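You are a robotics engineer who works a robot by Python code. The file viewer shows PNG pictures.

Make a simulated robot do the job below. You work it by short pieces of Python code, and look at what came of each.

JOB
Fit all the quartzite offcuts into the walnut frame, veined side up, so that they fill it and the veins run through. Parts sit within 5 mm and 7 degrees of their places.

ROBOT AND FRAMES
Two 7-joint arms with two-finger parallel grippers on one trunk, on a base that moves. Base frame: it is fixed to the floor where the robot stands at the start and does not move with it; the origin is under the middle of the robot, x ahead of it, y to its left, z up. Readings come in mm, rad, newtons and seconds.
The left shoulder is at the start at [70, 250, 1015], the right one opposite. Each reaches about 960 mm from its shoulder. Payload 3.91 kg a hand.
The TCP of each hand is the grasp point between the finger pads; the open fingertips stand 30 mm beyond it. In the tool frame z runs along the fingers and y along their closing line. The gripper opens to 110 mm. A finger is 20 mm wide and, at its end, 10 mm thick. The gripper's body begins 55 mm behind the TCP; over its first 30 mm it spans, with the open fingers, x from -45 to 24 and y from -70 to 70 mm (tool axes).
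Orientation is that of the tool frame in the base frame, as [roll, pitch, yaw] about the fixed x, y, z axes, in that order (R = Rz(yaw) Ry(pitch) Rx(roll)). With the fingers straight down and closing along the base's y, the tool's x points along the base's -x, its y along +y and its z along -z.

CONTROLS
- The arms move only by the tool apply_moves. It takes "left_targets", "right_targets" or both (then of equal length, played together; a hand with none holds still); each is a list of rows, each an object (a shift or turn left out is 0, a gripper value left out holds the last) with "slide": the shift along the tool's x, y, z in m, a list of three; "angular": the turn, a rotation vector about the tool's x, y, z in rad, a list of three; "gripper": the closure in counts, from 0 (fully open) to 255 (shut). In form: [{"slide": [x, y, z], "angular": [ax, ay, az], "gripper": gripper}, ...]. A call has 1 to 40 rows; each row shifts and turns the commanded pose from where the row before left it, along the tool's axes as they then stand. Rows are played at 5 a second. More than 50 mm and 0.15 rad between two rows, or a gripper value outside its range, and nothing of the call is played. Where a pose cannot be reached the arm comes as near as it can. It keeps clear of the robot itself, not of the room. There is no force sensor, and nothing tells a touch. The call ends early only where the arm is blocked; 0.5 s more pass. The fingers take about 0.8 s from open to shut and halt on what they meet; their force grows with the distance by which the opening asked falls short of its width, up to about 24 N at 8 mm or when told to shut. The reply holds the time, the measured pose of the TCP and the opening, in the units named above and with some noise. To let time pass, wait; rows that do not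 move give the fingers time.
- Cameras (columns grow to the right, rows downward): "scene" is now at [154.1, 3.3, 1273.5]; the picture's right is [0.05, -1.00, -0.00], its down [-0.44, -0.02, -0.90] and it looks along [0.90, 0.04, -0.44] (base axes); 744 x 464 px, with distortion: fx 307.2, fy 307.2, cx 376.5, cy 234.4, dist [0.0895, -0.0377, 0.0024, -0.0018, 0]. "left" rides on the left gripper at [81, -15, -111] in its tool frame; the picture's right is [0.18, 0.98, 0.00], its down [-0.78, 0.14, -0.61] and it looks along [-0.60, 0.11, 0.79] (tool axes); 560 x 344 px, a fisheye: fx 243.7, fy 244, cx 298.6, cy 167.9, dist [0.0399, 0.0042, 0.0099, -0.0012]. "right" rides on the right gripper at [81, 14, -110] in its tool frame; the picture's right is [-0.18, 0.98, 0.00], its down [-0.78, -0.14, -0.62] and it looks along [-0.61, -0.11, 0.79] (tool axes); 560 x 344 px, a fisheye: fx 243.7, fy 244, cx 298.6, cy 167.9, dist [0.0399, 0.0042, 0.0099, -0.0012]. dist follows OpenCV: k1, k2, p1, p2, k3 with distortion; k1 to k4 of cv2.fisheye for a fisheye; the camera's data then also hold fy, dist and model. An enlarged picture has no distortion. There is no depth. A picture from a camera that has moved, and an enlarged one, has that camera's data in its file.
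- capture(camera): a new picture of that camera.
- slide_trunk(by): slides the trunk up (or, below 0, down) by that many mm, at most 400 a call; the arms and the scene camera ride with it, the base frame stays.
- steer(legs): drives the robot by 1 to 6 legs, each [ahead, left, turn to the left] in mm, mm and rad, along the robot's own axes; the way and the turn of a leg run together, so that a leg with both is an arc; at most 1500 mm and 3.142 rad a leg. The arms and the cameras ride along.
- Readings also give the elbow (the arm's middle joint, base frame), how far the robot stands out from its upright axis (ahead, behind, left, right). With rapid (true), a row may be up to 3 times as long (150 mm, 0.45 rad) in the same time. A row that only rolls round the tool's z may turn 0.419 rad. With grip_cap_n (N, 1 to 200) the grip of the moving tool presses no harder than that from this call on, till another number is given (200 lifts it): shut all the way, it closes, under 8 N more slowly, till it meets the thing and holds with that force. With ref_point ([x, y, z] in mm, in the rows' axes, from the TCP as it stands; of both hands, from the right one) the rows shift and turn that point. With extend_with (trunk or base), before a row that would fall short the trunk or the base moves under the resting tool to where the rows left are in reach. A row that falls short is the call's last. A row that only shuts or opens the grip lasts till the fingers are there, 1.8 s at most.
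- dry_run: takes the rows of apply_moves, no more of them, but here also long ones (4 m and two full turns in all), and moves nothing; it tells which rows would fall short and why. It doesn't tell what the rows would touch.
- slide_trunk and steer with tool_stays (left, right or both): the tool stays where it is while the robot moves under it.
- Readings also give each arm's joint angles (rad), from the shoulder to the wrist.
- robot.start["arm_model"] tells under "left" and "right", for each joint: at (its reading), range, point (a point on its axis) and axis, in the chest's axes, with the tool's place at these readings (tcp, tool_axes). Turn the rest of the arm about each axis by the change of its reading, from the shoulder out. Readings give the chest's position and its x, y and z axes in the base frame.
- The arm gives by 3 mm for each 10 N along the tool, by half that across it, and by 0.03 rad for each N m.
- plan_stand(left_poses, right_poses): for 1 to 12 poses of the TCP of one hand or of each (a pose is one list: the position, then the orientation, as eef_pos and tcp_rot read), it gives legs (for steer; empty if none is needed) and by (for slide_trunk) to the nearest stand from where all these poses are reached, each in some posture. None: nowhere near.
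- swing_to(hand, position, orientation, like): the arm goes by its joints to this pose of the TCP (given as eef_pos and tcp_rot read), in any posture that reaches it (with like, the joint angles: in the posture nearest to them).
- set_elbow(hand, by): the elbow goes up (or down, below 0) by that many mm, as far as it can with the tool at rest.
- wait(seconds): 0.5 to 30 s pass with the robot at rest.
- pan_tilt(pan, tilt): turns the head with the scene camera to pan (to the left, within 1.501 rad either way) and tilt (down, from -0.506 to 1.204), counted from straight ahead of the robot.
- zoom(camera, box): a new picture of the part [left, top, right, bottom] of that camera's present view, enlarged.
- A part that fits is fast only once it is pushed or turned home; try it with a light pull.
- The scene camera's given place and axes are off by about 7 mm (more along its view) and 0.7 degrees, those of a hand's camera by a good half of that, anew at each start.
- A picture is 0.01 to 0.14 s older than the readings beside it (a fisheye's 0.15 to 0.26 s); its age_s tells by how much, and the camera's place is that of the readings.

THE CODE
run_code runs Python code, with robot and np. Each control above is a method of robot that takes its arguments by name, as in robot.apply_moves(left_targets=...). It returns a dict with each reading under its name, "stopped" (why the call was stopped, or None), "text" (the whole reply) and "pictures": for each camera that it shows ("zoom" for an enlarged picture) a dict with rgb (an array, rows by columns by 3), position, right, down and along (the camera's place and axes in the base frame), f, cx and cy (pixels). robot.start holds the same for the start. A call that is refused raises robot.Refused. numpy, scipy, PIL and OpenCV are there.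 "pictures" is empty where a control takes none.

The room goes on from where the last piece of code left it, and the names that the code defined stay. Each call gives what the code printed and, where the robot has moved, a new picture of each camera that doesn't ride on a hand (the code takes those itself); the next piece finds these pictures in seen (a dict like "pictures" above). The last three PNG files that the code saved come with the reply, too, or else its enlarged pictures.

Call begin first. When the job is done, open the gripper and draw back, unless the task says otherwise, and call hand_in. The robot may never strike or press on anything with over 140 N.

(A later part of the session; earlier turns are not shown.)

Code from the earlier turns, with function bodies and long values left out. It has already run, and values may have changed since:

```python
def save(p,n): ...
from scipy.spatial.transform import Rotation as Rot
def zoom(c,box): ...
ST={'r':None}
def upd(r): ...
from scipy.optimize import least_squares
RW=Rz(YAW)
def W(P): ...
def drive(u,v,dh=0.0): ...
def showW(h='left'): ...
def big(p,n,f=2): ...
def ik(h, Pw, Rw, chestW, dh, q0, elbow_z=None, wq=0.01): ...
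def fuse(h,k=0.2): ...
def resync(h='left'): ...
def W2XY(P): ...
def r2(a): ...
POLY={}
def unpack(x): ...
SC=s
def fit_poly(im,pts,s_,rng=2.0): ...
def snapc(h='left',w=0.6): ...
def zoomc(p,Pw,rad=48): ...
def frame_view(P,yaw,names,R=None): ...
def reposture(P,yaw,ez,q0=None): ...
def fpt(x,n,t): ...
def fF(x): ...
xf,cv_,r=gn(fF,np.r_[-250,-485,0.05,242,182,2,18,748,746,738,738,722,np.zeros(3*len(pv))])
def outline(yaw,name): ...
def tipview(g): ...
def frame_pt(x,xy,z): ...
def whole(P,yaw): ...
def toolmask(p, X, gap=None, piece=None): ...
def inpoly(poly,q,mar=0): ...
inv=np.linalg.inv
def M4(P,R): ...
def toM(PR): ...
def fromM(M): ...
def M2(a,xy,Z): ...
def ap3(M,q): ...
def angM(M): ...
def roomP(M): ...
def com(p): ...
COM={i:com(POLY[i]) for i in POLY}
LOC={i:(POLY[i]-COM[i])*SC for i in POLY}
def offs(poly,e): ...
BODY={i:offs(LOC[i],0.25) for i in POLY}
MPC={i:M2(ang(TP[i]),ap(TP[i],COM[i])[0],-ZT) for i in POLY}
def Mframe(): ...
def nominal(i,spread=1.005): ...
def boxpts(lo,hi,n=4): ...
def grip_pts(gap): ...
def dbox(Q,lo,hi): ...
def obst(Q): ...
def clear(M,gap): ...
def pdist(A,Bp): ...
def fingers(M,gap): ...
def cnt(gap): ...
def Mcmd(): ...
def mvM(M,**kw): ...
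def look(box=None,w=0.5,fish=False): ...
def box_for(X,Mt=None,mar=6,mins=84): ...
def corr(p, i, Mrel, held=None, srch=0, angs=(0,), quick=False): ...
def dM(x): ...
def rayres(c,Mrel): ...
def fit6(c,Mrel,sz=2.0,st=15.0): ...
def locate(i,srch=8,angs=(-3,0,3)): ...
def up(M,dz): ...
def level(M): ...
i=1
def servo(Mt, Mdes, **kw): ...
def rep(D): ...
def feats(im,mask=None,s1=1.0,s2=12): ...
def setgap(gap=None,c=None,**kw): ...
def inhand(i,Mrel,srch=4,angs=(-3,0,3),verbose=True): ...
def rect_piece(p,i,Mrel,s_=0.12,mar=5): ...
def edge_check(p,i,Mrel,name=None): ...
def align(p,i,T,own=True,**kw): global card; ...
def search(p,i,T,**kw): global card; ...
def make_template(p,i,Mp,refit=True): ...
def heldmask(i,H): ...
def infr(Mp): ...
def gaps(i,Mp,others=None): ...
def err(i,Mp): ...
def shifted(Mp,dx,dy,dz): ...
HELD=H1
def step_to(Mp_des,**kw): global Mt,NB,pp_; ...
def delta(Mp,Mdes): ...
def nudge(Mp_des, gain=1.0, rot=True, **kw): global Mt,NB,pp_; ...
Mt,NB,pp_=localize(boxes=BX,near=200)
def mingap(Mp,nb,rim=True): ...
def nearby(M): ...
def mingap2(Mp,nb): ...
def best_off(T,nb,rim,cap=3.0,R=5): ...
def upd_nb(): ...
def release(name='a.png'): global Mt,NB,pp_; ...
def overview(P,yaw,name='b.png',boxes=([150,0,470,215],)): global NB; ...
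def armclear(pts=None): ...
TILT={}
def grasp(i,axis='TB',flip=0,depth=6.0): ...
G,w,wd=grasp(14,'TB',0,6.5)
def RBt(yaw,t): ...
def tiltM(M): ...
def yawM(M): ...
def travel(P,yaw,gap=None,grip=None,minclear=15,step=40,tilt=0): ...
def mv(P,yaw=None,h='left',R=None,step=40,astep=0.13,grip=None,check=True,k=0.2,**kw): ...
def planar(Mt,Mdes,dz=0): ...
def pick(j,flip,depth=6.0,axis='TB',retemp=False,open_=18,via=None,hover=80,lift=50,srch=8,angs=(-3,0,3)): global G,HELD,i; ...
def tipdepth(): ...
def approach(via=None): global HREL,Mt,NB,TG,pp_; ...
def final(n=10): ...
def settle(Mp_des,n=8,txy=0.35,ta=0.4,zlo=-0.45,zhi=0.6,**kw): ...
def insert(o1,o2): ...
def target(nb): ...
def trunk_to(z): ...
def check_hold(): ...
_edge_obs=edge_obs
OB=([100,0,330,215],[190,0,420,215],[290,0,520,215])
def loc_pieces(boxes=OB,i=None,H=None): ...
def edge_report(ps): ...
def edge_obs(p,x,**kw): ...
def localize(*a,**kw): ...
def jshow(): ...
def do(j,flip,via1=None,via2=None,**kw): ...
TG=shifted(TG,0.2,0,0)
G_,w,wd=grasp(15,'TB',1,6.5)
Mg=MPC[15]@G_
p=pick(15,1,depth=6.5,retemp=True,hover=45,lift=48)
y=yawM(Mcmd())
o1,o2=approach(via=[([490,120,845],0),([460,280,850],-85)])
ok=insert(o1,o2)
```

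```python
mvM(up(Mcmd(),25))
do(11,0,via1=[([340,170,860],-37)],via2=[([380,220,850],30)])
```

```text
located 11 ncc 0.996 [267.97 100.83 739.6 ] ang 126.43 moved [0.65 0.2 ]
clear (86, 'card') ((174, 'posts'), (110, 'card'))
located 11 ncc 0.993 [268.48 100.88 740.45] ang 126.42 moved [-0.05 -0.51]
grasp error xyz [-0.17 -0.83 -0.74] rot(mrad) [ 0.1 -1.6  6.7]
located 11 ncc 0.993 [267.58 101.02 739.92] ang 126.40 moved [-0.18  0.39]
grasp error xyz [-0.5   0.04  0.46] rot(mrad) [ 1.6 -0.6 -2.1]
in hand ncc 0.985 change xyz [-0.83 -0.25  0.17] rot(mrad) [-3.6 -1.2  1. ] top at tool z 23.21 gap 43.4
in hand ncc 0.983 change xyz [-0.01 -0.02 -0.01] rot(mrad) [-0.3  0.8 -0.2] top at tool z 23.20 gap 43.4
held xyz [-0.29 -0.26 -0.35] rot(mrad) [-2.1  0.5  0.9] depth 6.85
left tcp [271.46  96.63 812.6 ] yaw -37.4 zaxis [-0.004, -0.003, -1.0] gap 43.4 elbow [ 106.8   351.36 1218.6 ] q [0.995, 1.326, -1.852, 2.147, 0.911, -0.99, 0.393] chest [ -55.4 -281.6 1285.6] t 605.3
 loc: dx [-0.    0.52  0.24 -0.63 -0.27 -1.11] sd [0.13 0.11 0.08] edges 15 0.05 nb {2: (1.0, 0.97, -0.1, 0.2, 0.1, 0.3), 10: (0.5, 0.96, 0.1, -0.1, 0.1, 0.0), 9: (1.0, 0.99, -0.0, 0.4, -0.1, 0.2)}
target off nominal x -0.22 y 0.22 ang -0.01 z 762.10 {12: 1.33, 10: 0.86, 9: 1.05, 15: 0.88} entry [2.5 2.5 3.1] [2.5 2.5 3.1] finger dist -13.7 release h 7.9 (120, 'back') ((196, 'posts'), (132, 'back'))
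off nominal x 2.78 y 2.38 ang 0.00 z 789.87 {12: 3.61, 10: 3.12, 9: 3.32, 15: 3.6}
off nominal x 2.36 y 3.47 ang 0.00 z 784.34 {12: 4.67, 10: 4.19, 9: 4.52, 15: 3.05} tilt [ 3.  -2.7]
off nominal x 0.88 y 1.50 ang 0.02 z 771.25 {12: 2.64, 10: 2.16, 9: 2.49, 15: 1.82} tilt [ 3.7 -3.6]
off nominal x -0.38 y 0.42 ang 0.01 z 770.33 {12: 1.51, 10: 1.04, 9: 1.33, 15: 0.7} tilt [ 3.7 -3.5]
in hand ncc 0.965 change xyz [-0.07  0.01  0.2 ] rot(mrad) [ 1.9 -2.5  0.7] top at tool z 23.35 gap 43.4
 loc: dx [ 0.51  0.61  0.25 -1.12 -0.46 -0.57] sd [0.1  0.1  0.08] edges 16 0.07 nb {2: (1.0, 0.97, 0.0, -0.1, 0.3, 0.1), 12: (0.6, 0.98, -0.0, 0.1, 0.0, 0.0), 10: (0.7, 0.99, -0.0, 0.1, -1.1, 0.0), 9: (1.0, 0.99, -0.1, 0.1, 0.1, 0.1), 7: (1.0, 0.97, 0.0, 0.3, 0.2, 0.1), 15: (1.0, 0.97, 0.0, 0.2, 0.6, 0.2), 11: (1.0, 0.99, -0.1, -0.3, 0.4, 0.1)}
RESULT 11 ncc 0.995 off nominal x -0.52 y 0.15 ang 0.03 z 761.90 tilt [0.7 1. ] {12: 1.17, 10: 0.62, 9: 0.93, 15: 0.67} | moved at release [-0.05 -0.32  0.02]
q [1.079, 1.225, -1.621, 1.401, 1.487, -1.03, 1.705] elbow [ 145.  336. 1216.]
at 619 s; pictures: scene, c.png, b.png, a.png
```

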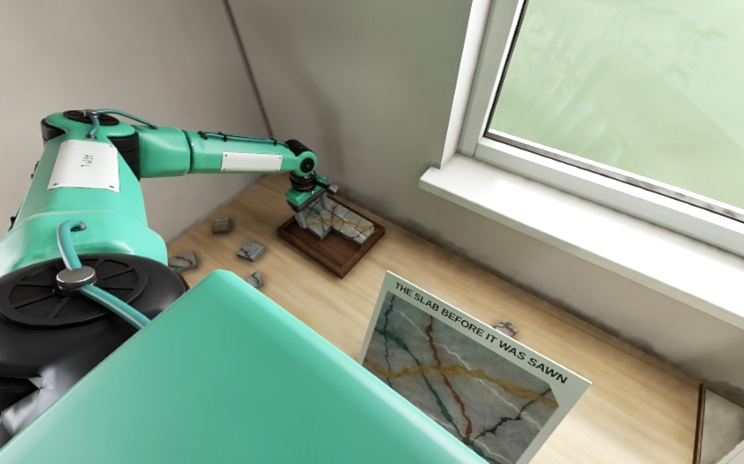

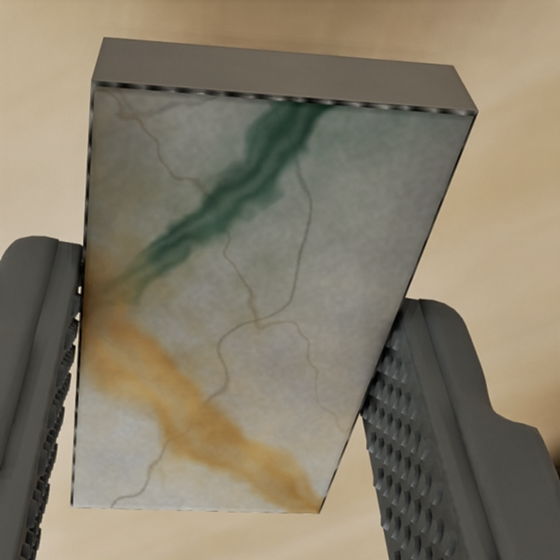

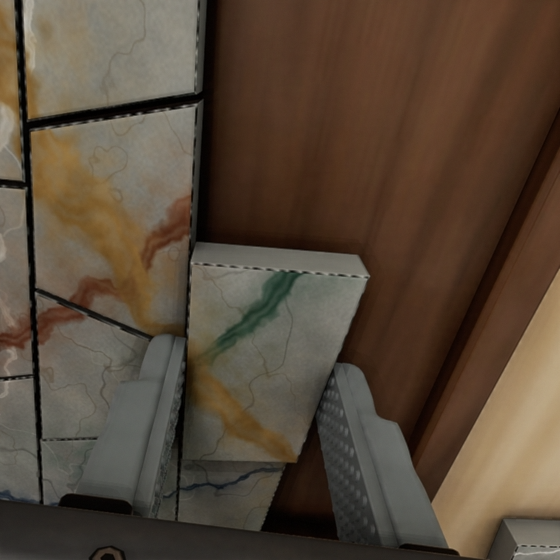

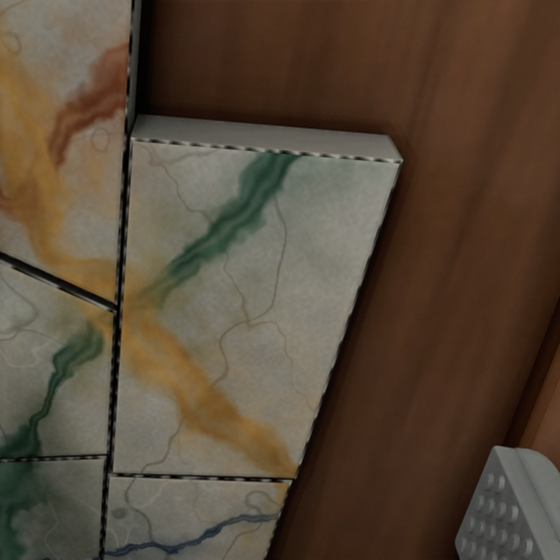

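```python
def target(nb):
    T0=nominal(i,1.003);T0=shifted(T0,-0.3,-0.35,0)
    f=lambda x:np.r_[x[:2],x[2]/5,[3*max(0,0.8-g) for g in (mingap2(shifted(T0,x[0],x[1],0)@dM([0,0,0,0,0,x[2]]),nb))]]
    x=least_squares(f,np.zeros(3)).x
    return shifted(T0,x[0],x[1],0)@dM([0,0,0,0,0,x[2]])
mvM(up(Mcmd(),25))
do(6,0,via1=[([300,420,860],130),([200,510,850],147)],via2=[([280,430,850],120),([400,280,850],87)])
```

```text
located 6 ncc 0.998 [161.42 541.5  739.21] ang -58.17 moved [-0.3  -0.62]
clear (44, 'left') ((200, 'posts'), (57, 'left'))
located 6 ncc 0.997 [160.37 542.03 739.72] ang -58.23 moved [-0.53  1.05]
grasp error xyz [ 0.64 -1.15 -3.12] rot(mrad) [-0.1 -3.  -1.7]
located 6 ncc 0.998 [161.32 541.57 739.96] ang -58.27 moved [-0.06  0.1 ]
grasp error xyz [0.3  0.65 0.62] rot(mrad) [ 0.2 -3.7 -1.6]
in hand ncc 0.987 change xyz [ 0.3  -0.2  -0.02] rot(mrad) [4.3 4.2 2.3] top at tool z 22.84 gap 50.9
in hand ncc 0.984 change xyz [ 0.03 -0.01 -0.03] rot(mrad) [-0.6 -0.  -0.2] top at tool z 22.81 gap 50.7
held xyz [ 0.09 -0.21 -0.67] rot(mrad) [1.  3.8 1.6] depth 7.18
left tcp [156.04 544.91 813.9 ] yaw 147.39 zaxis [-0.003, 0.004, -1.0] gap 50.7 elbow [  -3.78  368.43 1291.5 ] q [0.794, 1.663, -1.838, 1.225, 2.176, -0.658, 1.82] chest [ -58.   -281.26 1280.8 ] t 632.2
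 loc: dx [ 0.05  0.36 -0.37 -0.55 -0.02  0.05] sd [0.13 0.1  0.09] edges 13 0.08 nb {14: (1.0, 0.94, 0.0, 0.2, -0.0, 0.3), 7: (1.0, 0.91, 0.1, -0.1, -0.1, 0.2), 8: (1.0, 0.99, -0.2, 0.2, 0.9, 0.1)}
target off nominal x -0.18 y 0.23 ang -0.00 z 762.10 {9: 0.74, 7: 1.47, 8: 6.31, 11: 1.05} entry [2.5 2.5 3.3] [2.5 2.5 3.3] finger dist -11.2 release h 8.2 (124, 'back') ((195, 'posts'), (137, 'back'))
off nominal x 1.89 y 4.66 ang 0.18 z 789.56 {9: 5.25, 7: 5.98, 8: 6.3, 11: 2.84}
off nominal x 2.93 y 2.49 ang 0.19 z 784.66 {9: 3.12, 7: 3.89, 8: 4.16, 11: 4.06} tilt [-2.3  0.4]
off nominal x 1.02 y 1.89 ang 0.19 z 770.93 {9: 2.45, 7: 3.15, 8: 5.18, 11: 2.19} tilt [-2.4  1. ]
off nominal x -0.12 y 0.12 ang 0.18 z 770.30 {9: 0.63, 7: 1.36, 8: 6.13, 11: 1.19} tilt [-2.   0.3]
in hand ncc 0.988 change xyz [-0.03  0.03  0.17] rot(mrad) [2.1 0.5 0.3] top at tool z 23.00 gap 50.7
 loc: dx [-0.31  0.7   0.42  0.13 -0.31 -1.32] sd [0.1  0.1  0.08] edges 14 0.02 nb {14: (1.0, 0.93, -0.0, 0.0, -0.3, 0.1), 10: (0.3, 0.91, 0.0, -0.2, -0.4, 0.1), 9: (0.6, 0.98, 0.0, 0.0, -0.2, 0.1), 7: (1.0, 0.98, -0.1, 0.3, 0.1, 0.0), 8: (1.0, 0.99, 0.0, 0.0, 0.1, 0.1), 11: (0.8, 0.93, 0.0, -0.2, -0.4, 0.2), 6: (1.0, 1.0, 0.0, -0.2, -6.6, -0.0)}
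RESULT 6 ncc 0.998 off nominal x -0.12 y 0.01 ang -0.25 z 762.14 tilt [-0.3 -1.5] {9: 0.48, 7: 0.86, 8: 6.29, 11: 1.0} | moved at release [ 0.   -0.15 -0.38]
q [1.014, 1.192, -1.541, 1.538, 1.36, -1.08, 1.909] elbow [ 150.  334. 1203.]
at 647 s; pictures: scene, c.png, b.png, a.png
```

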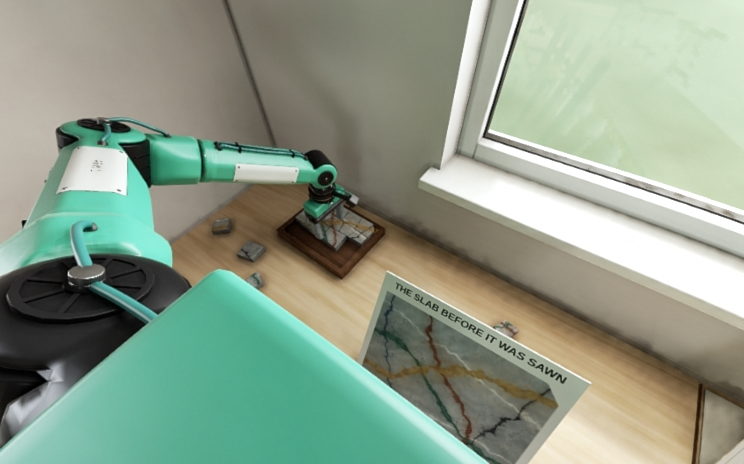

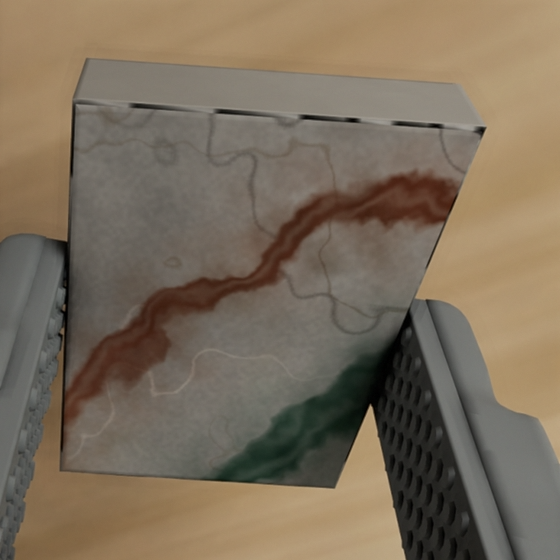

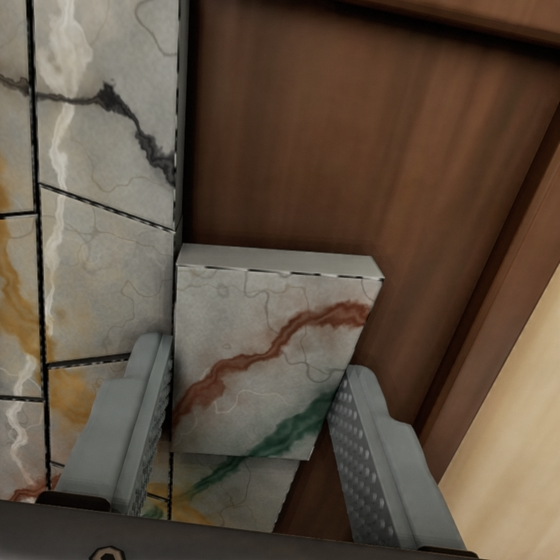

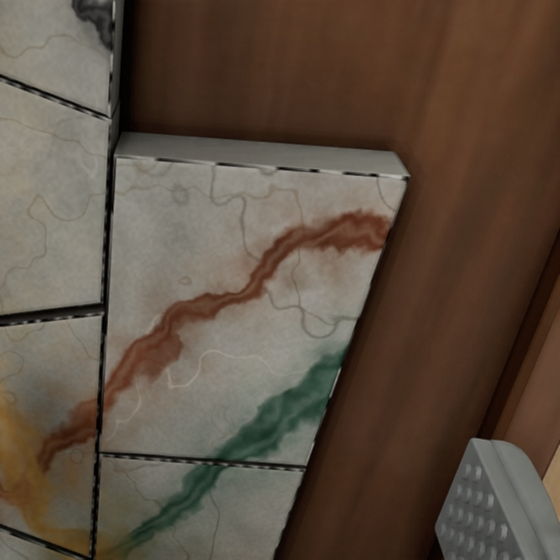

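```python
mvM(up(Mcmd(),25))
p=pick(4,1,depth=6.5,via=[([350,330,860],30)]);save(p,'c.png')
assert tipdepth()>4 and np.linalg.norm((G@HELD)[:2,3])<2.5
o1,o2=approach(via=[([380,280,850],-50)])
TG=shifted(TG,0.2,0,0)
ok=insert(o1,(0.2,1.5,1.5));save(pp_,'b.png')
if ok and check_hold(): release()
jshow()
```

```text
located 4 ncc 0.996 [294.29 410.53 740.09] ang -97.53 moved [0.31 0.19]
clear (181, 'left') ((187, 'posts'), (169, 'posts'))
located 4 ncc 0.989 [295.5  411.05 740.42] ang -98.09 moved [-0.52 -1.21]
grasp error xyz [-0.48  0.3  -1.75] rot(mrad) [ 3.3 -2.2  5.6]
located 4 ncc 0.990 [294.61 411.08 740.13] ang -98.05 moved [-0.55 -0.33]
grasp error xyz [-0.56 -0.26  0.13] rot(mrad) [ 2.6 -1.9  5.1]
in hand ncc 0.974 change xyz [ 0.07  0.25 -0.12] rot(mrad) [ 7.2 -0.2  4.5] top at tool z 23.26 gap 57.7
in hand ncc 0.966 change xyz [0.01 0.   0.  ] rot(mrad) [0.1 0.9 0.4] top at tool z 23.26 gap 57.7
held xyz [-0.58  0.25 -0.31] rot(mrad) [ 4.  -1.1  5.8] depth 6.83
left tcp [289.64 409.43 814.1 ] yaw 7.4 zaxis [-0.002, 0.001, -1.0] gap 57.7 elbow [  29.49  365.47 1269.1 ] q [0.775, 1.55, -1.573, 1.494, 1.625, -0.775, 0.049] chest [ -57.19 -280.52 1288.7 ] t 659.1
 loc: dx [-0.04 -0.08  1.22 -0.76 -0.79 -0.34] sd [0.1  0.1  0.09] edges 16 0.08 nb {13: (0.9, 0.96, -0.1, 0.1, 0.3, 0.2), 7: (1.0, 0.94, 0.1, -0.2, -0.0, -0.1), 8: (0.4, 0.98, 0.0, -0.0, 0.3, -0.1), 6: (1.0, 0.99, 0.0, -0.2, -0.6, -0.1)}
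target off nominal x 0.10 y -0.29 ang -0.00 z 762.10 {'R': 1.86, 7: 1.08, 8: 1.3, 6: 0.79} entry [2.5 2.  3.1] [0.5 0.5 1.2] finger dist -13.7 release h 7.8 (126, 'back') ((197, 'posts'), (138, 'back'))
off nominal x 2.03 y 1.98 ang 0.05 z 789.22 {'R': -0.04, 7: 3.4, 8: 3.68, 6: 2.47}
off nominal x 2.95 y 0.40 ang 0.02 z 775.88 {'R': -0.98, 7: 1.89, 8: 1.7, 6: 3.49} tilt [-1.2 -3.9]
off nominal x 1.38 y 1.77 ang 0.02 z 775.06 {'R': 0.6, 7: 3.2, 8: 2.58, 6: 1.78} tilt [-0.8 -3.6]
off nominal x 0.25 y 1.39 ang 0.01 z 774.85 {'R': 1.72, 7: 2.78, 8: 2.11, 6: 0.67} tilt [-1.2 -3.6]
off nominal x 0.66 y 1.36 ang 0.04 z 771.81 {'R': 1.33, 7: 2.79, 8: 3.0, 6: 1.12} tilt [-1.5 -3.1]
off nominal x 0.38 y -0.45 ang 0.03 z 769.49 {'R': 1.6, 7: 0.98, 8: 1.18, 6: 0.96} tilt [-0.5 -3.2]
in hand ncc 0.986 change xyz [ 0.07 -0.    0.12] rot(mrad) [ 3.2  3.8 -1.1] top at tool z 23.31 gap 57.7
 loc: dx [-0.31  0.2   0.93 -0.26 -0.1  -0.44] sd [0.1  0.09 0.08] edges 23 0.10 nb {13: (0.8, 0.96, -0.1, 0.0, 0.3, 0.1), 9: (1.0, 0.98, 0.1, -0.0, -0.4, 0.1), 7: (1.0, 0.95, -0.1, -0.0, -0.1, -0.0), 8: (1.0, 0.97, -0.0, 0.1, -0.4, 0.1), 6: (1.0, 0.99, -0.1, 0.0, 0.2, -0.0), 4: (1.0, 1.0, -0.2, -0.2, -0.6, 0.1)}
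RESULT 4 ncc 0.996 off nominal x 0.20 y -0.65 ang -0.03 z 762.05 tilt [1. 0.] {'R': 1.77, 7: 0.85, 8: 0.91, 6: 0.89} | moved at release [-0.19 -0.15 -0.04]
q [0.984, 1.141, -1.503, 1.637, 1.278, -1.127, -1.08] elbow [ 165.  325. 1188.]
at 674 s; pictures: scene, c.png, b.png, a.png
```

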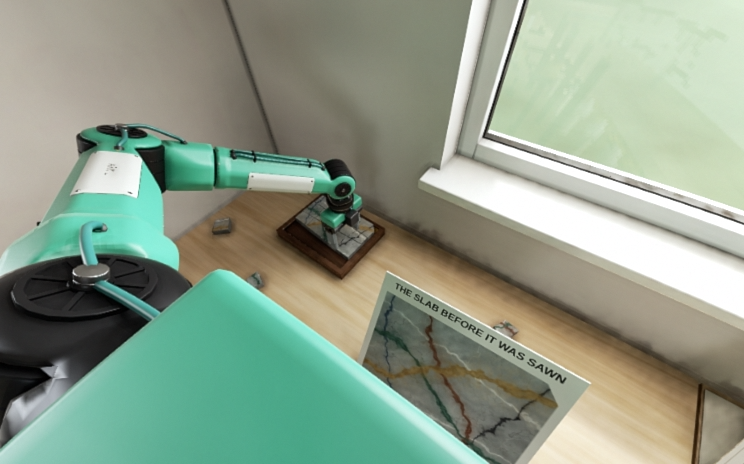

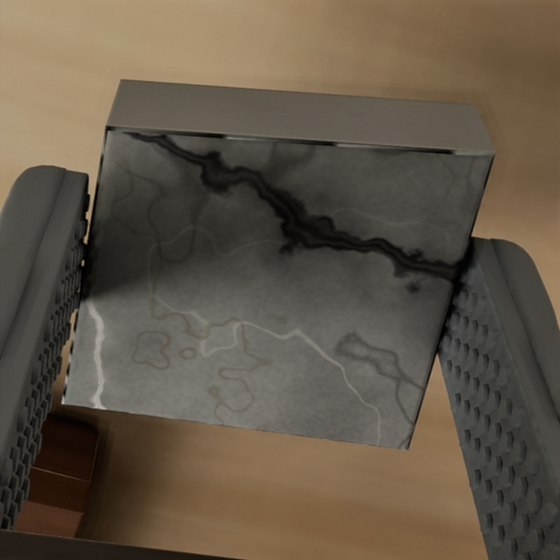

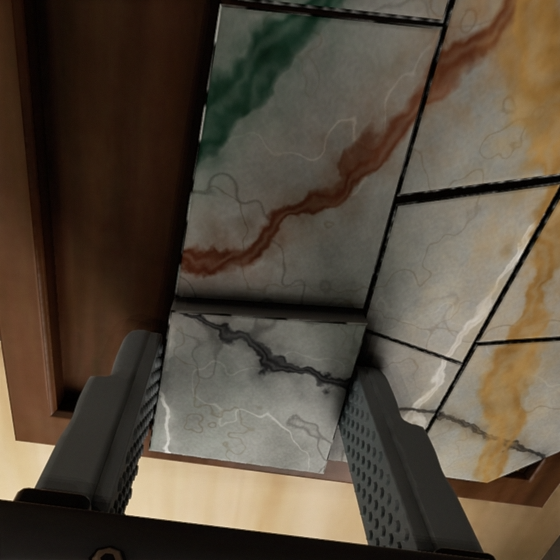

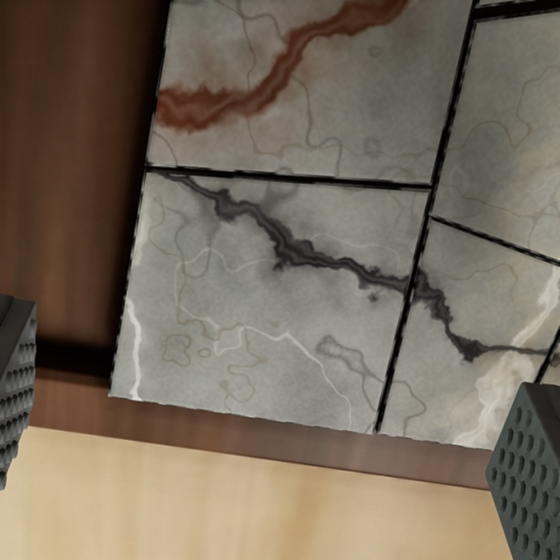

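```python
def edge_obs_all(p,x,**kw):
    cam=r2(x[2]).T@(W2XY(W(p['position']))[0]-x[:2]);half=np.array([x[3],x[4]])/2+x[6]
    return [o for o in _edge_obs(p,x,**kw) if o[2]*cam[o[1]]<half[o[1]]-60]
edge_obs_sub=edge_obs
def overview(P,yaw,name='b.png',boxes=None,upd_=True):
    global NB,edge_obs
    travel(P,yaw,grip=0,gap=110);edge_obs=edge_obs_all
    try: M,NB,p=localize(boxes=boxes or OB,near=400,center=xf[:2],nbsd=2.0,verbose=False)
    finally: edge_obs=edge_obs_sub
    print({j:np.round(delta(NB[j],nominal(j,1.0))[:3],1).tolist() for j in NB})
    if upd_: upd_nb()
    return M,p
mvM(up(Mcmd(),25))
M,p=overview([480,240,900],-90)
M,ps=loc_pieces();edge_report(ps)
M,p=overview([480,270,900],90)
M,ps=loc_pieces();edge_report(ps)
for j in (5,16,18,17,3): print(j,gaps(j,nominal(j,1.003)))
```

```text
{1: [0.0, -0.2, -0.2], 2: [0.1, -0.4, 0.3], 14: [0.7, -0.6, 0.3], 13: [0.5, -0.7, 0.3], 12: [-1.2, -0.4, -0.1], 10: [-1.4, 0.0, -0.3], 9: [-0.8, 0.1, 0.1], 7: [0.0, -0.5, -0.3], 8: [-0.5, -0.6, 0.0], 15: [-0.1, -0.8, 0.4], 11: [-0.3, 0.0, -0.0], 6: [-0.2, -0.1, -0.3], 4: [0.0, -0.5, -0.0]}
dx [-0.33  0.02  0.39 -0.41 -0.7  -2.02] res 0.012429363618162652
{'R': (43, -0.0, 0.15), 'N': (26, 0.05, 0.08), 'F': (37, 0.0, 0.07), 'L': (2, -0.08, 0.01)}
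{1: [0.1, -0.4, -0.2], 2: [0.2, -0.5, 0.3], 14: [0.7, -0.7, 0.3], 12: [-1.1, -0.6, -0.0], 10: [-1.5, -0.1, -0.3], 9: [-0.8, -0.0, 0.1], 7: [0.0, -0.6, -0.2], 8: [-0.4, -0.8, 0.0], 15: [-0.1, -1.0, 0.4], 11: [-0.4, -0.1, 0.0], 6: [-0.2, -0.3, -0.3], 4: [0.1, -0.6, -0.0]}
dx [-0.72  0.85  0.19 -0.85 -0.69 -0.63] res 0.01774216204165314
{'L': (41, -0.05, 0.11), 'F': (26, 0.1, 0.04), 'N': (49, -0.05, 0.06)}
5 {'R': 1.69, 'N': 1.22, 6: 5.99, 4: 1.67}
16 {'N': 1.1, 6: 1.39, 4: 1.76}
18 {'N': 1.37, 11: 1.12, 6: 1.37}
17 {'N': 1.37, 15: 1.88, 11: 1.12}
3 {'L': 1.64, 'N': 1.35, 15: 1.88, 11: 5.62}
at 684 s; pictures: scene, 1615_zoom.png, 1616_zoom.png, 1617_zoom.png
```

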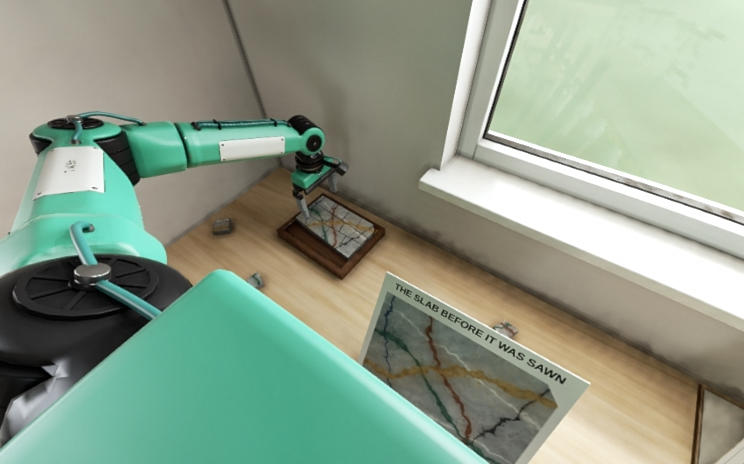

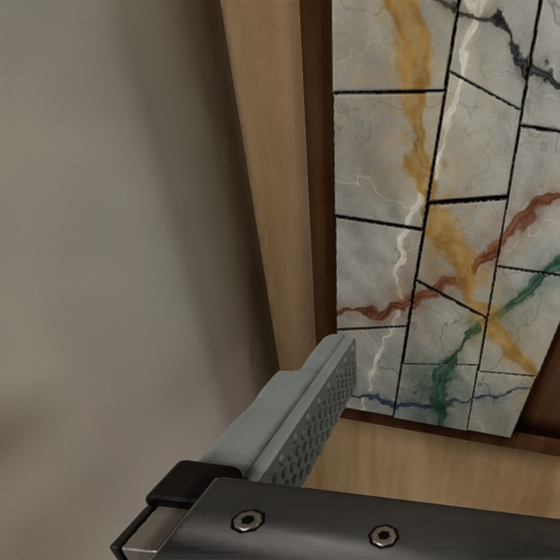

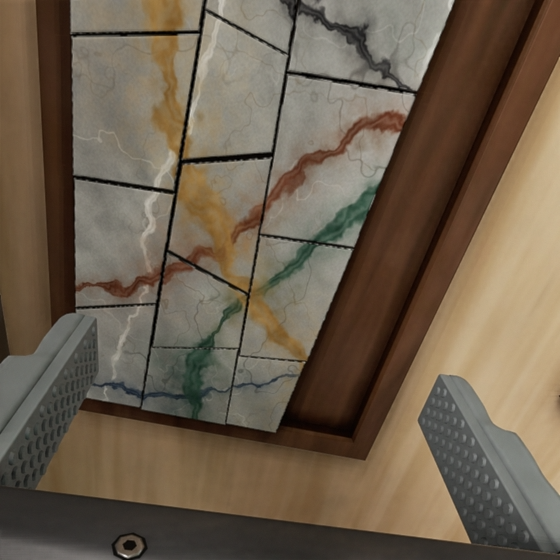

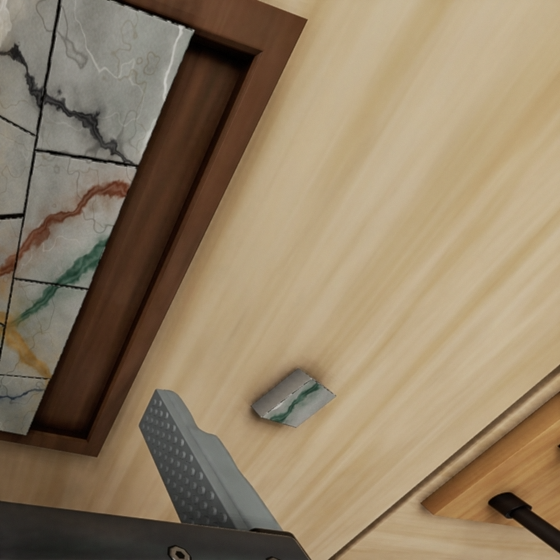

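```python
def target(nb):
    T0=nominal(i,1.003);T0=shifted(T0,0.25,-0.3,0)
    f=lambda x:np.r_[x[:2],x[2]/5,[3*max(0,0.95-g) for g in (mingap2(shifted(T0,x[0],x[1],0)@dM([0,0,0,0,0,x[2]]),nb))]]
    x=least_squares(f,np.zeros(3)).x
    return shifted(T0,x[0],x[1],0)@dM([0,0,0,0,0,x[2]])
def final(n=12):
    for k in range(n+1):
        Mp=Mt@HELD;nb={**nearby(TG),**NB};g=gaps(i,Mp,nb);dx,dy,da,dz=delta(Mp,shifted(TG,0,0,HREL))
        gmin=min([v for kk,v in g.items() if not isinstance(kk,str)]+[9]);rmin=min([v for kk,v in g.items() if isinstance(kk,str)]+[9])
        mn=-0.9 if 'L' in g else -0.45
        if gmin>0.15 and rmin>0.55 and mn<dx<1.0 and abs(da)<0.5 and -0.55<dz<1.0: upd_nb();return True
        if k==n: break
        nudge(shifted(TG,0 if 'L' in g else 0.15,0,HREL+0.2),gain=0.85 if np.linalg.norm([dx,dy,dz])>2 else 0.6,rot=abs(da)>0.3,verbose=False)
    print('not settled');return False
def insertD(o1):
    assert settle(shifted(TG,o1[0],o1[1],22),txy=1.2,ta=0.6,zlo=-1.5,zhi=5.5,verbose=False)
    nudge(shifted(TG,o1[0],o1[1],14.5),verbose=False)
    assert settle(shifted(TG,0 if i==3 else -1.0,0.3,12.5),txy=0.9,ta=0.5,zlo=-1.5,zhi=2.5,verbose=False)
    return final()
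def doD(j,flip,via1=None,via2=None,picked=False,**kw):
    if not picked:
        p=pick(j,flip,depth=kw.pop('depth',6.2),via=via1,**kw);save(p,'c.png')
    assert tipdepth()>4 and np.linalg.norm((G@HELD)[:2,3])<2.5,'slipped'
    o1,o2=approach(via=via2)
    ok=insertD(o1);save(pp_,'b.png')
    if ok and check_hold(): release()
    else: print('NOT RELEASED')
    jshow()
doD(5,0,via1=[([330,300,860],70)],via2=[([350,220,850],85)])
```

```text
located 5 ncc 0.996 [230.89 319.62 739.82] ang 19.52 moved [ 0.47 -1.26]
clear (165, 'lantern') ((209, 'posts'), (149, 'posts'))
located 5 ncc 0.987 [229.79 319.34 739.36] ang 19.48 moved [0.28 1.11]
grasp error xyz [-0.05  0.43 -0.61] rot(mrad) [-1.9 -2.6  0.1]
in hand ncc 0.959 change xyz [ 0.03 -0.16 -0.02] rot(mrad) [ 2.  -7.2  0.2] top at tool z 24.40 gap 34.5
in hand ncc 0.950 change xyz [-0.05 -0.03  0.11] rot(mrad) [3.3 0.3 0.4] top at tool z 24.51 gap 34.5
held xyz [ 0.28 -0.21  0.4 ] rot(mrad) [ 2.3  1.3 -0.7] depth 5.81
left tcp [227.75 316.84 814.8 ] yaw 68.26 zaxis [-0.0, -0.005, -1.0] gap 34.5 elbow [   3.82  368.82 1298.  ] q [0.578, 1.653, -1.499, 1.845, 1.333, -0.668, 1.497] chest [ -56.3 -281.2 1286.4] t 692.3
 loc: dx [-0.95  0.9  -0.49 -0.28 -0.34 -0.5 ] sd [0.18 0.14 0.22] edges 3 0.03 nb {8: (1.0, 0.97, 0.0, 0.0, 0.1, 0.1), 4: (0.8, 0.97, 0.0, -0.0, -0.1, 0.1)}
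target off nominal x 0.54 y -0.09 ang -0.00 z 762.10 {'R': 1.44, 'N': 1.52, 6: 6.27, 4: 1.37} entry [0.  2.  3.4] [-2.   0.   1.5] finger dist -12.7 release h 6.8 (107, 'card') ((158, 'posts'), (162, 'card'))
off nominal x -0.18 y 1.38 ang -0.28 z 789.93 {'R': 2.1, 'N': 0.14, 6: 5.29, 4: 2.79}
off nominal x 1.05 y 2.46 ang -0.25 z 784.69 {'R': 0.88, 'N': -0.94, 6: 6.42, 4: 3.71} tilt [2.7 1.3]
off nominal x 0.72 y 1.26 ang 0.30 z 775.32 {'R': 1.18, 'N': 0.06, 6: 6.41, 4: 2.57} tilt [3.3 2.3]
off nominal x 0.31 y 0.23 ang 0.27 z 775.44 {'R': 1.59, 'N': 1.1, 6: 6.11, 4: 1.61} tilt [3.2 2.9]
off nominal x 0.46 y 0.39 ang 0.27 z 769.82 {'R': 1.45, 'N': 0.94, 6: 6.23, 4: 1.79} tilt [3.6 2.2]
in hand ncc 0.952 change xyz [-0.66  0.09  1.1 ] rot(mrad) [ -6.5 -17.6   2.5] top at tool z 25.30 gap 34.5
NOT RELEASED
q [0.745, 1.175, -1.346, 1.724, 1.157, -1.093, 2.091] elbow [ 129.  330. 1161.]
at 701 s; pictures: scene, c.png, b.png
```

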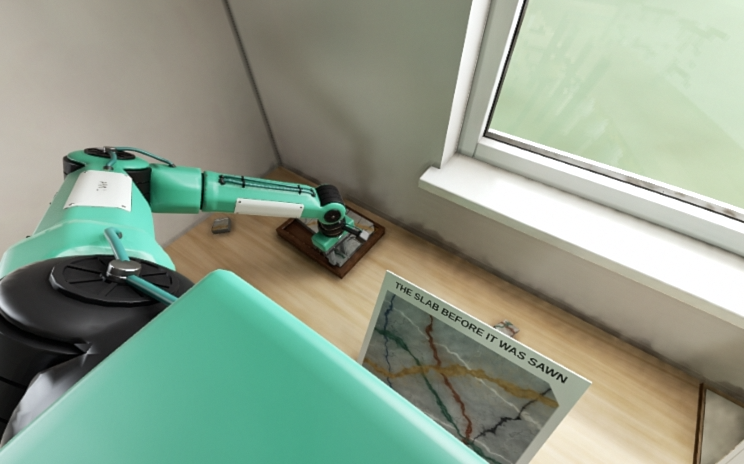

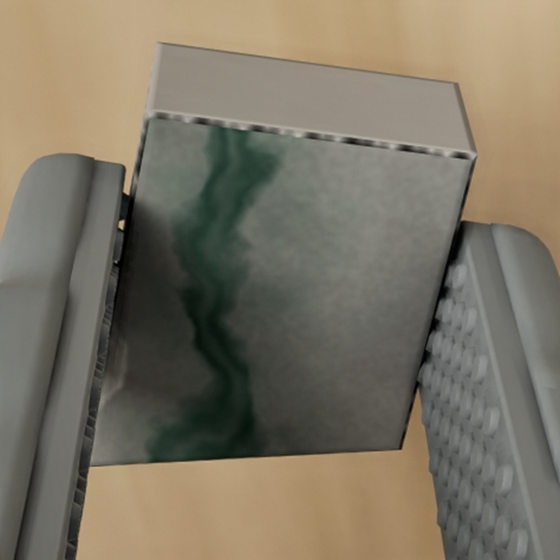

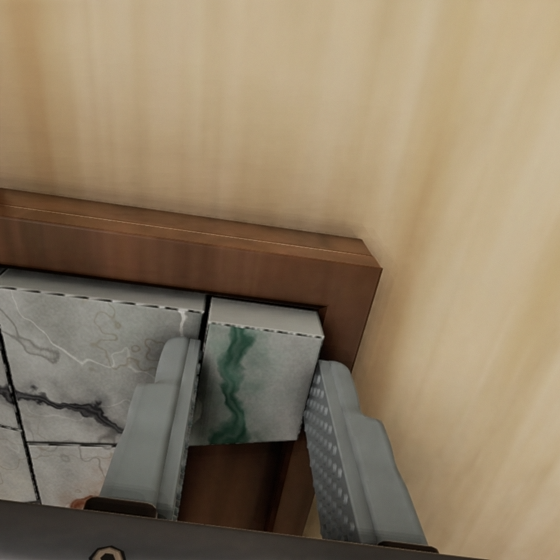

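```python
def check_hold():
    p=look(box_for(ap3(Mcmd()@HELD,offs(BODY[i],4))));H2,sd=fit6(corr(p,i,HELD),HELD,0.15,1.5);D=inv(HELD)@H2
    print('hold',rep(D),'edges',np.round(edge_check(p,i,HELD,'c.png'),1).tolist())
    return np.linalg.norm(D[:2,3])<0.6 and abs(D[2,3])<1.0 and np.linalg.norm(Rot.from_matrix(D[:3,:3]).as_rotvec())<0.02
if check_hold(): release()
```

```text
hold xyz [-0.09 -0.    0.16] rot(mrad) [-0.5 -0.9  2.1] edges [[0.3, 0.6], [0.1, -0.7], [0.1, -0.1], [-0.1, 0.5]]
 loc: dx [-0.06  1.01 -0.24 -0.72 -0.19 -0.62] sd [0.15 0.12 0.18] edges 4 0.03 nb {8: (1.0, 0.97, 0.1, 0.0, 0.2, 0.1), 6: (0.3, 0.99, 0.0, 0.3, 0.3, 0.1), 4: (0.7, 0.96, 0.1, 0.0, -0.6, 0.2), 5: (1.0, 1.0, -0.4, -0.2, 0.8, -0.1)}
RESULT 5 ncc 0.998 off nominal x -0.07 y 0.32 ang 0.35 z 762.09 tilt [-1.  -2.5] {'R': 1.82, 'N': 1.13, 6: 5.89, 4: 1.56} | moved at release [-0.38 -0.2   0.05]
at 705 s; pictures: scene, c.png, a.png
```

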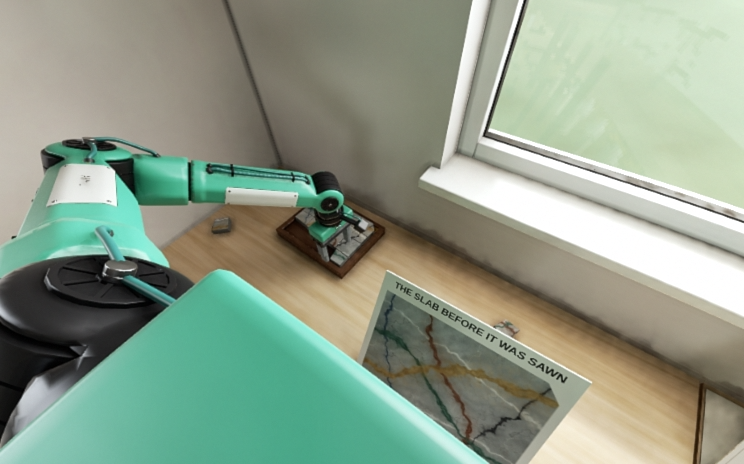

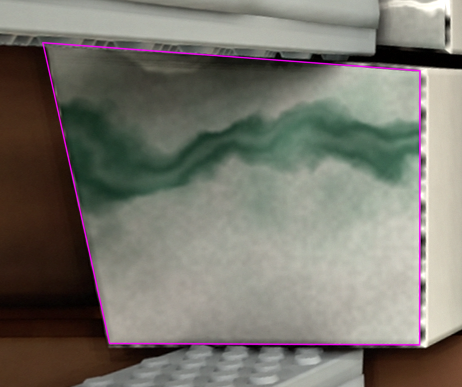

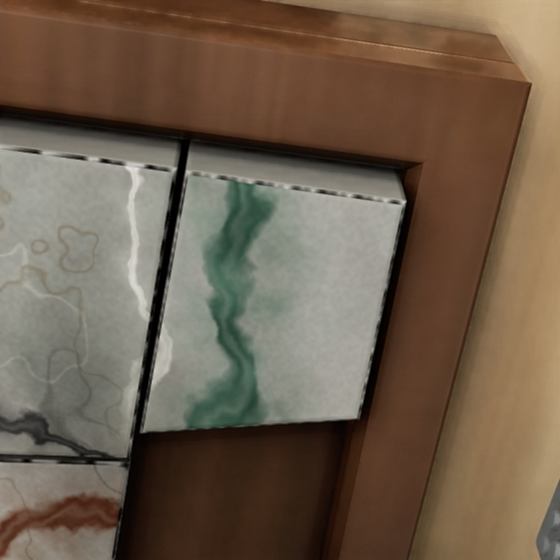

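```python
mvM(up(Mcmd(),25))
G_,w,wd=grasp(16,'TB',1,6.2);Mg=MPC[16]@G_;y=yawM(Mg)
travel([470,150,850],20,grip=cnt(w+18));travel([495,60,830],y);jshow()
r=upd(robot.set_elbow(hand='left',by=130));jshow();fuse('left')
robot.pan_tilt(pan=0.2,tilt=0.9)
for v in (-30,-110,-190,-260):
    travel([497,v,812],y,step=25,minclear=22);print(armclear(),clear(Mcmd(),w+18));jshow()
    assert min(a[0] for a in armclear())>28
save(zoom('scene',[260,110,560,330]),'b.png')
```

```text
q [0.997, 0.939, -1.466, 1.637, 1.196, -1.237, 0.286] elbow [ 223.  281. 1151.]
q [1.616, 0.789, -2.382, 1.639, 1.541, -0.789, 0.396] elbow [ 303.  243. 1284.]
((247, 'back'), (48, 'sill')) (41, 'sill')
q [1.438, 0.688, -2.15, 1.625, 1.395, -0.918, 0.576] elbow [ 326.  213. 1231.]
((217, 'back'), (49, 'sill')) (36, 'card')
q [1.412, 0.538, -2.114, 1.604, 1.375, -0.956, 0.712] elbow [ 355.  158. 1220.]
((191, 'back'), (50, 'sill')) (36, 'card')
q [1.388, 0.377, -2.075, 1.546, 1.381, -1.004, 0.817] elbow [ 377.   94. 1207.]
((162, 'card'), (48, 'sill')) (36, 'card')
q [1.37, 0.229, -2.058, 1.452, 1.408, -1.026, 0.866] elbow [ 391.   40. 1204.]
at 718 s; pictures: scene, b.png
```

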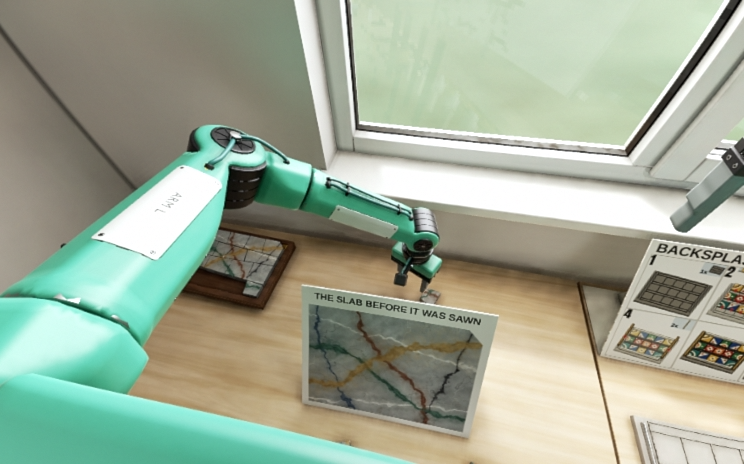

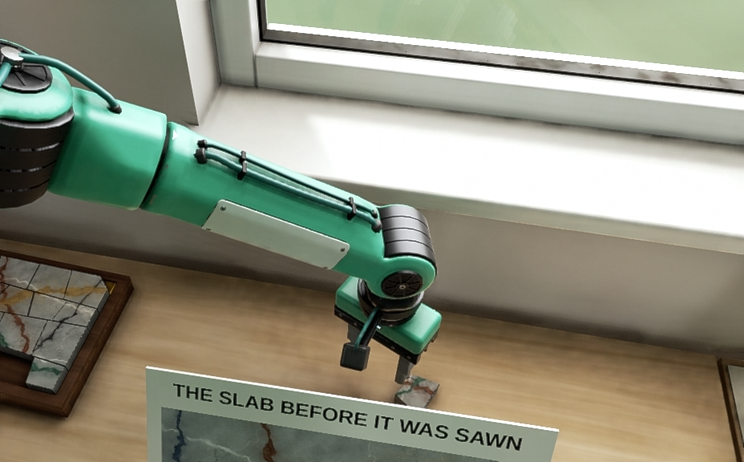

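```python
old=POLY[16].copy()
p=pick(16,1,depth=6.2,retemp=True,hover=45,lift=46);save(p,'c.png');print(POLY[16])
y=yawM(Mcmd())
for v in (-250,-170,-90,-10,60):
    travel([497,v,813],y,step=25,minclear=22);assert min(a[0] for a in armclear())>25
robot.pan_tilt(pan=0.6,tilt=0.9)
doD(16,1,picked=True,via2=[([470,150,845],-50)])
```

```text
located 16 ncc 0.990 [ 487.25 -312.89  740.01] ang -66.43 moved [0.46 0.24]
template 0.989 [[0.0, -0.0], [0.0, -0.2], [-0.2, 0.2], [0.2, -0.2]]
clear (41, 'card') ((136, 'card'), (56, 'sill'))
located 16 ncc 0.977 [ 487.12 -312.75  740.05] ang -66.42 moved [-0.13  0.12]
grasp error xyz [-0.22 -0.48 -1.17] rot(mrad) [-0.5  0.9  1.3]
located 16 ncc 0.978 [ 487.35 -313.18  740.41] ang -66.37 moved [ 0.3 -0.1]
grasp error xyz [ 0.14 -0.74 -0.15] rot(mrad) [-1.   0.5  0.8]
in hand ncc 0.960 change xyz [-0.21  0.19  0.24] rot(mrad) [-5.7  6.1  3.6] top at tool z 24.19 gap 38.0
in hand ncc 0.966 change xyz [0.18 0.01 0.36] rot(mrad) [-1.2 -0.2  0.1] top at tool z 24.55 gap 38.0
held xyz [0.04 0.23 0.61] rot(mrad) [-1.9  1.7  2.5] depth 5.61
left tcp [ 489.88 -314.39  810.2 ] yaw -25.54 zaxis [-0.002, 0.003, -1.0] gap 38.0 elbow [ 396.    -5.4 1185.9] q [1.335, 0.115, -2.026, 1.367, 1.412, -1.061, 0.902] chest [ -55.62 -283.15 1286.7 ] t 726.1
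[[155.51 140.2 ]
 [192.71 142.89]
 [200.54 179.73]
 [146.17 179.26]]
 loc: dx [-0.01  0.47 -0.2  -0.49 -0.47 -0.68] sd [0.15 0.13 0.18] edges 5 0.09 nb {6: (0.9, 0.99, 0.0, 0.1, -0.1, -0.1), 4: (0.1, 0.99, -0.0, 0.0, -0.1, -0.0), 5: (0.5, 0.99, 0.0, -0.2, -0.2, -0.0)}
target off nominal x -0.16 y 0.04 ang -0.01 z 762.10 {'N': 1.11, 6: 1.08, 4: 1.38, 5: 0.89} entry [-2.   2.   3.2] [-2.   0.   1.1] finger dist -13.4 release h 6.6 (171, 'back') ((236, 'posts'), (185, 'back'))
off nominal x -1.89 y 2.58 ang 0.17 z 788.75 {'N': -1.52, 6: 3.74, 4: 4.11, 5: 3.07}
off nominal x -2.45 y 0.74 ang -0.36 z 776.59 {'N': 0.58, 6: 1.85, 4: 2.15, 5: 3.27} tilt [-1.3 -2.2]
off nominal x -1.69 y 0.45 ang 0.18 z 774.87 {'N': 0.61, 6: 1.58, 4: 1.97, 5: 2.42} tilt [-0.5 -0.3]
off nominal x 0.30 y 0.16 ang 0.18 z 769.81 {'N': 0.89, 6: 1.17, 4: 1.53, 5: 0.42} tilt [-0.8 -0.2]
off nominal x 0.55 y -0.04 ang 0.16 z 769.12 {'N': 1.11, 6: 0.97, 4: 1.3, 5: 0.14} tilt [-1.4 -0.6]
off nominal x 0.59 y -0.05 ang 0.16 z 769.08 {'N': 1.12, 6: 0.96, 4: 1.29, 5: 0.1} tilt [-1.5 -0.5]
off nominal x -0.76 y -0.27 ang 0.20 z 768.68 {'N': 1.32, 6: 0.78, 4: 1.19, 5: 1.36} tilt [-0.4 -1. ]
off nominal x -0.74 y -0.19 ang 0.19 z 768.68 {'N': 1.25, 6: 0.86, 4: 1.26, 5: 1.36} tilt [-0.4 -0.9]
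off nominal x 0.08 y 0.58 ang 0.18 z 769.40 {'N': 0.48, 6: 1.57, 4: 1.97, 5: 0.72} tilt [-0.9 -0.4]
off nominal x 0.16 y 0.56 ang 0.16 z 769.04 {'N': 0.51, 6: 1.54, 4: 1.93, 5: 0.64} tilt [-0.9 -0.4]
off nominal x 0.33 y 0.51 ang 0.17 z 768.56 {'N': 0.55, 6: 1.48, 4: 1.87, 5: 0.45} tilt [-0.7 -0.8]
off nominal x -0.09 y -0.40 ang 0.19 z 768.81 {'N': 1.45, 6: 0.65, 4: 1.0, 5: 0.68} tilt [-0.9 -0.8]
hold xyz [ 0.   -0.02  0.01] rot(mrad) [-0.3 -0.1  1.1] edges [[-0.1, -0.0], [-0.0, 0.1], [-0.2, -0.4], [-0.3, 0.6]]
 loc: dx [ 1.03  1.46  0.48 -0.83 -0.42 -0.5 ] sd [0.12 0.11 0.14] edges 13 0.13 nb {7: (1.0, 0.92, -0.0, 0.1, -1.0, 0.1), 6: (1.0, 1.0, 0.1, -0.0, -0.1, -0.1), 4: (0.6, 0.96, -0.1, 0.2, -0.2, 0.2), 5: (1.0, 1.0, -0.0, -0.3, 0.2, 0.0), 16: (1.0, 0.99, -0.1, 0.1, 0.2, 0.0)}
RESULT 16 ncc 0.992 off nominal x -0.16 y -0.31 ang 0.20 z 762.17 tilt [-0.  -0.2] {'N': 1.31, 6: 0.82, 4: 0.97, 5: 0.82} | moved at release [-0.06  0.14  0.01]
q [1.433, 1.237, -2.126, 1.728, 1.381, -0.904, -1.091] elbow [ 155.  338. 1256.]
at 753 s; pictures: scene, b.png, c.png, a.png
```

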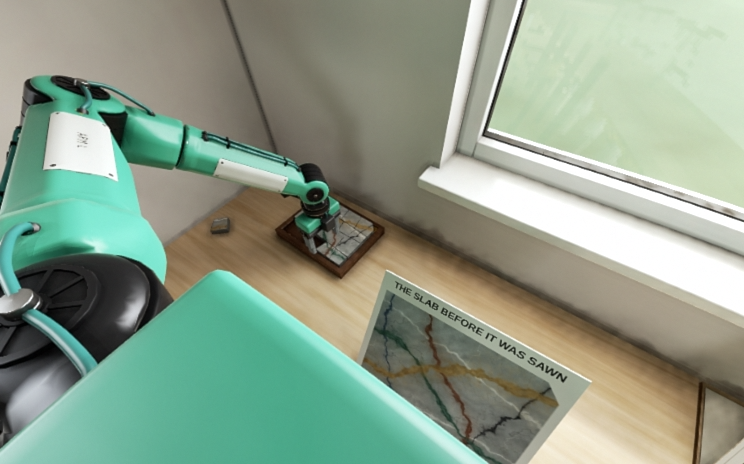

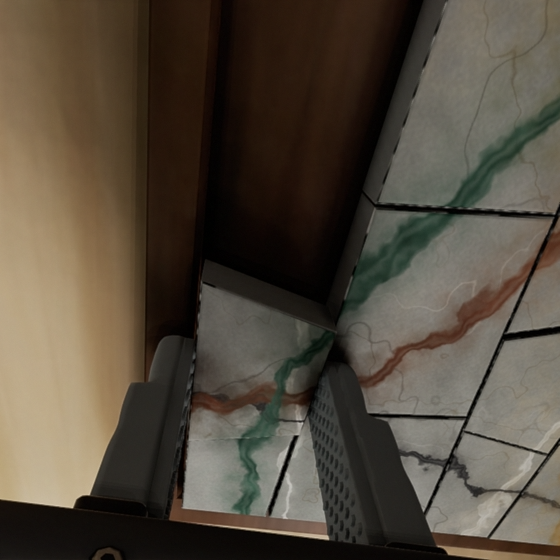

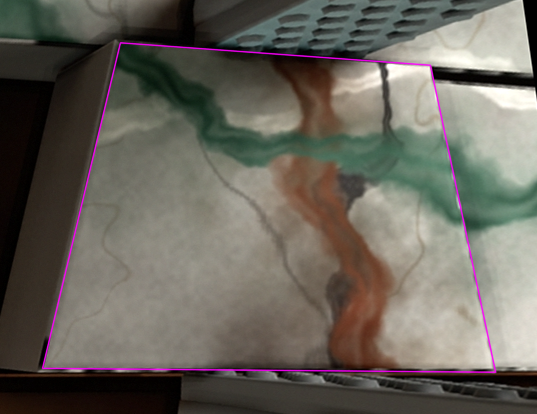

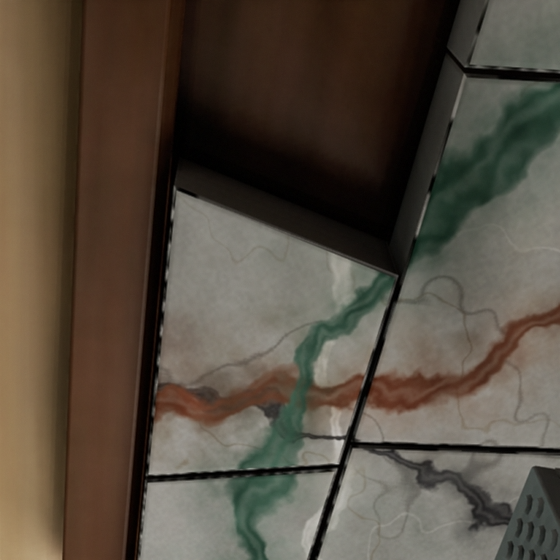

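```python
mvM(up(Mcmd(),30))
travel([400,170,950],-10);travel([390,110,1120],0,grip=cnt(70));showW();showW('right')
r=drive(-330,-450);resync();showW();showW('right')
robot.pan_tilt(pan=0.15,tilt=0.95)
p=look();big(p,'a.png')
```

```text
left tcp [ 390.22  109.73 1121.1 ] yaw 0.07 zaxis [0.001, 0.004, -1.0] gap 69.9 elbow [ 109.09  356.13 1306.6 ] q [1.754, 1.367, -1.712, 2.154, 1.616, -1.58, 0.784] chest [ -55.5  -282.23 1291.6 ] t 758.4
right tcp [ 349.73 -570.82 1276.2 ] yaw 0.01 zaxis [-0.002, 0.0, -1.0] gap 110.2 elbow [ 212.25 -879.41 1309.8 ] q [1.602, 1.087, -1.037, 2.215, -1.197, 2.0, -1.927] chest [ -55.5  -282.23 1291.6 ] t 758.4
robot at [-329.9  -446.61    0.  ] 0.0007836150896127769
left tcp [ 118.95  -57.22 1121.  ] yaw 0.07 zaxis [0.001, 0.003, -1.0] gap 69.9 elbow [-164.46  193.19 1309.7 ] q [1.754, 1.368, -1.712, 2.152, 1.616, -1.58, 0.782] chest [-326.8 -449.6 1291.3] t 761.1
right tcp [  79.8  -739.24 1277.5 ] yaw 0.01 zaxis [-0.002, 0.0, -1.0] gap 110.2 elbow [  -58.28 -1048.52  1309.3 ] q [1.602, 1.087, -1.037, 2.215, -1.197, 2.0, -1.929] chest [-326.8 -449.6 1291.3] t 761.1
at 763 s; pictures: scene, a.png
```

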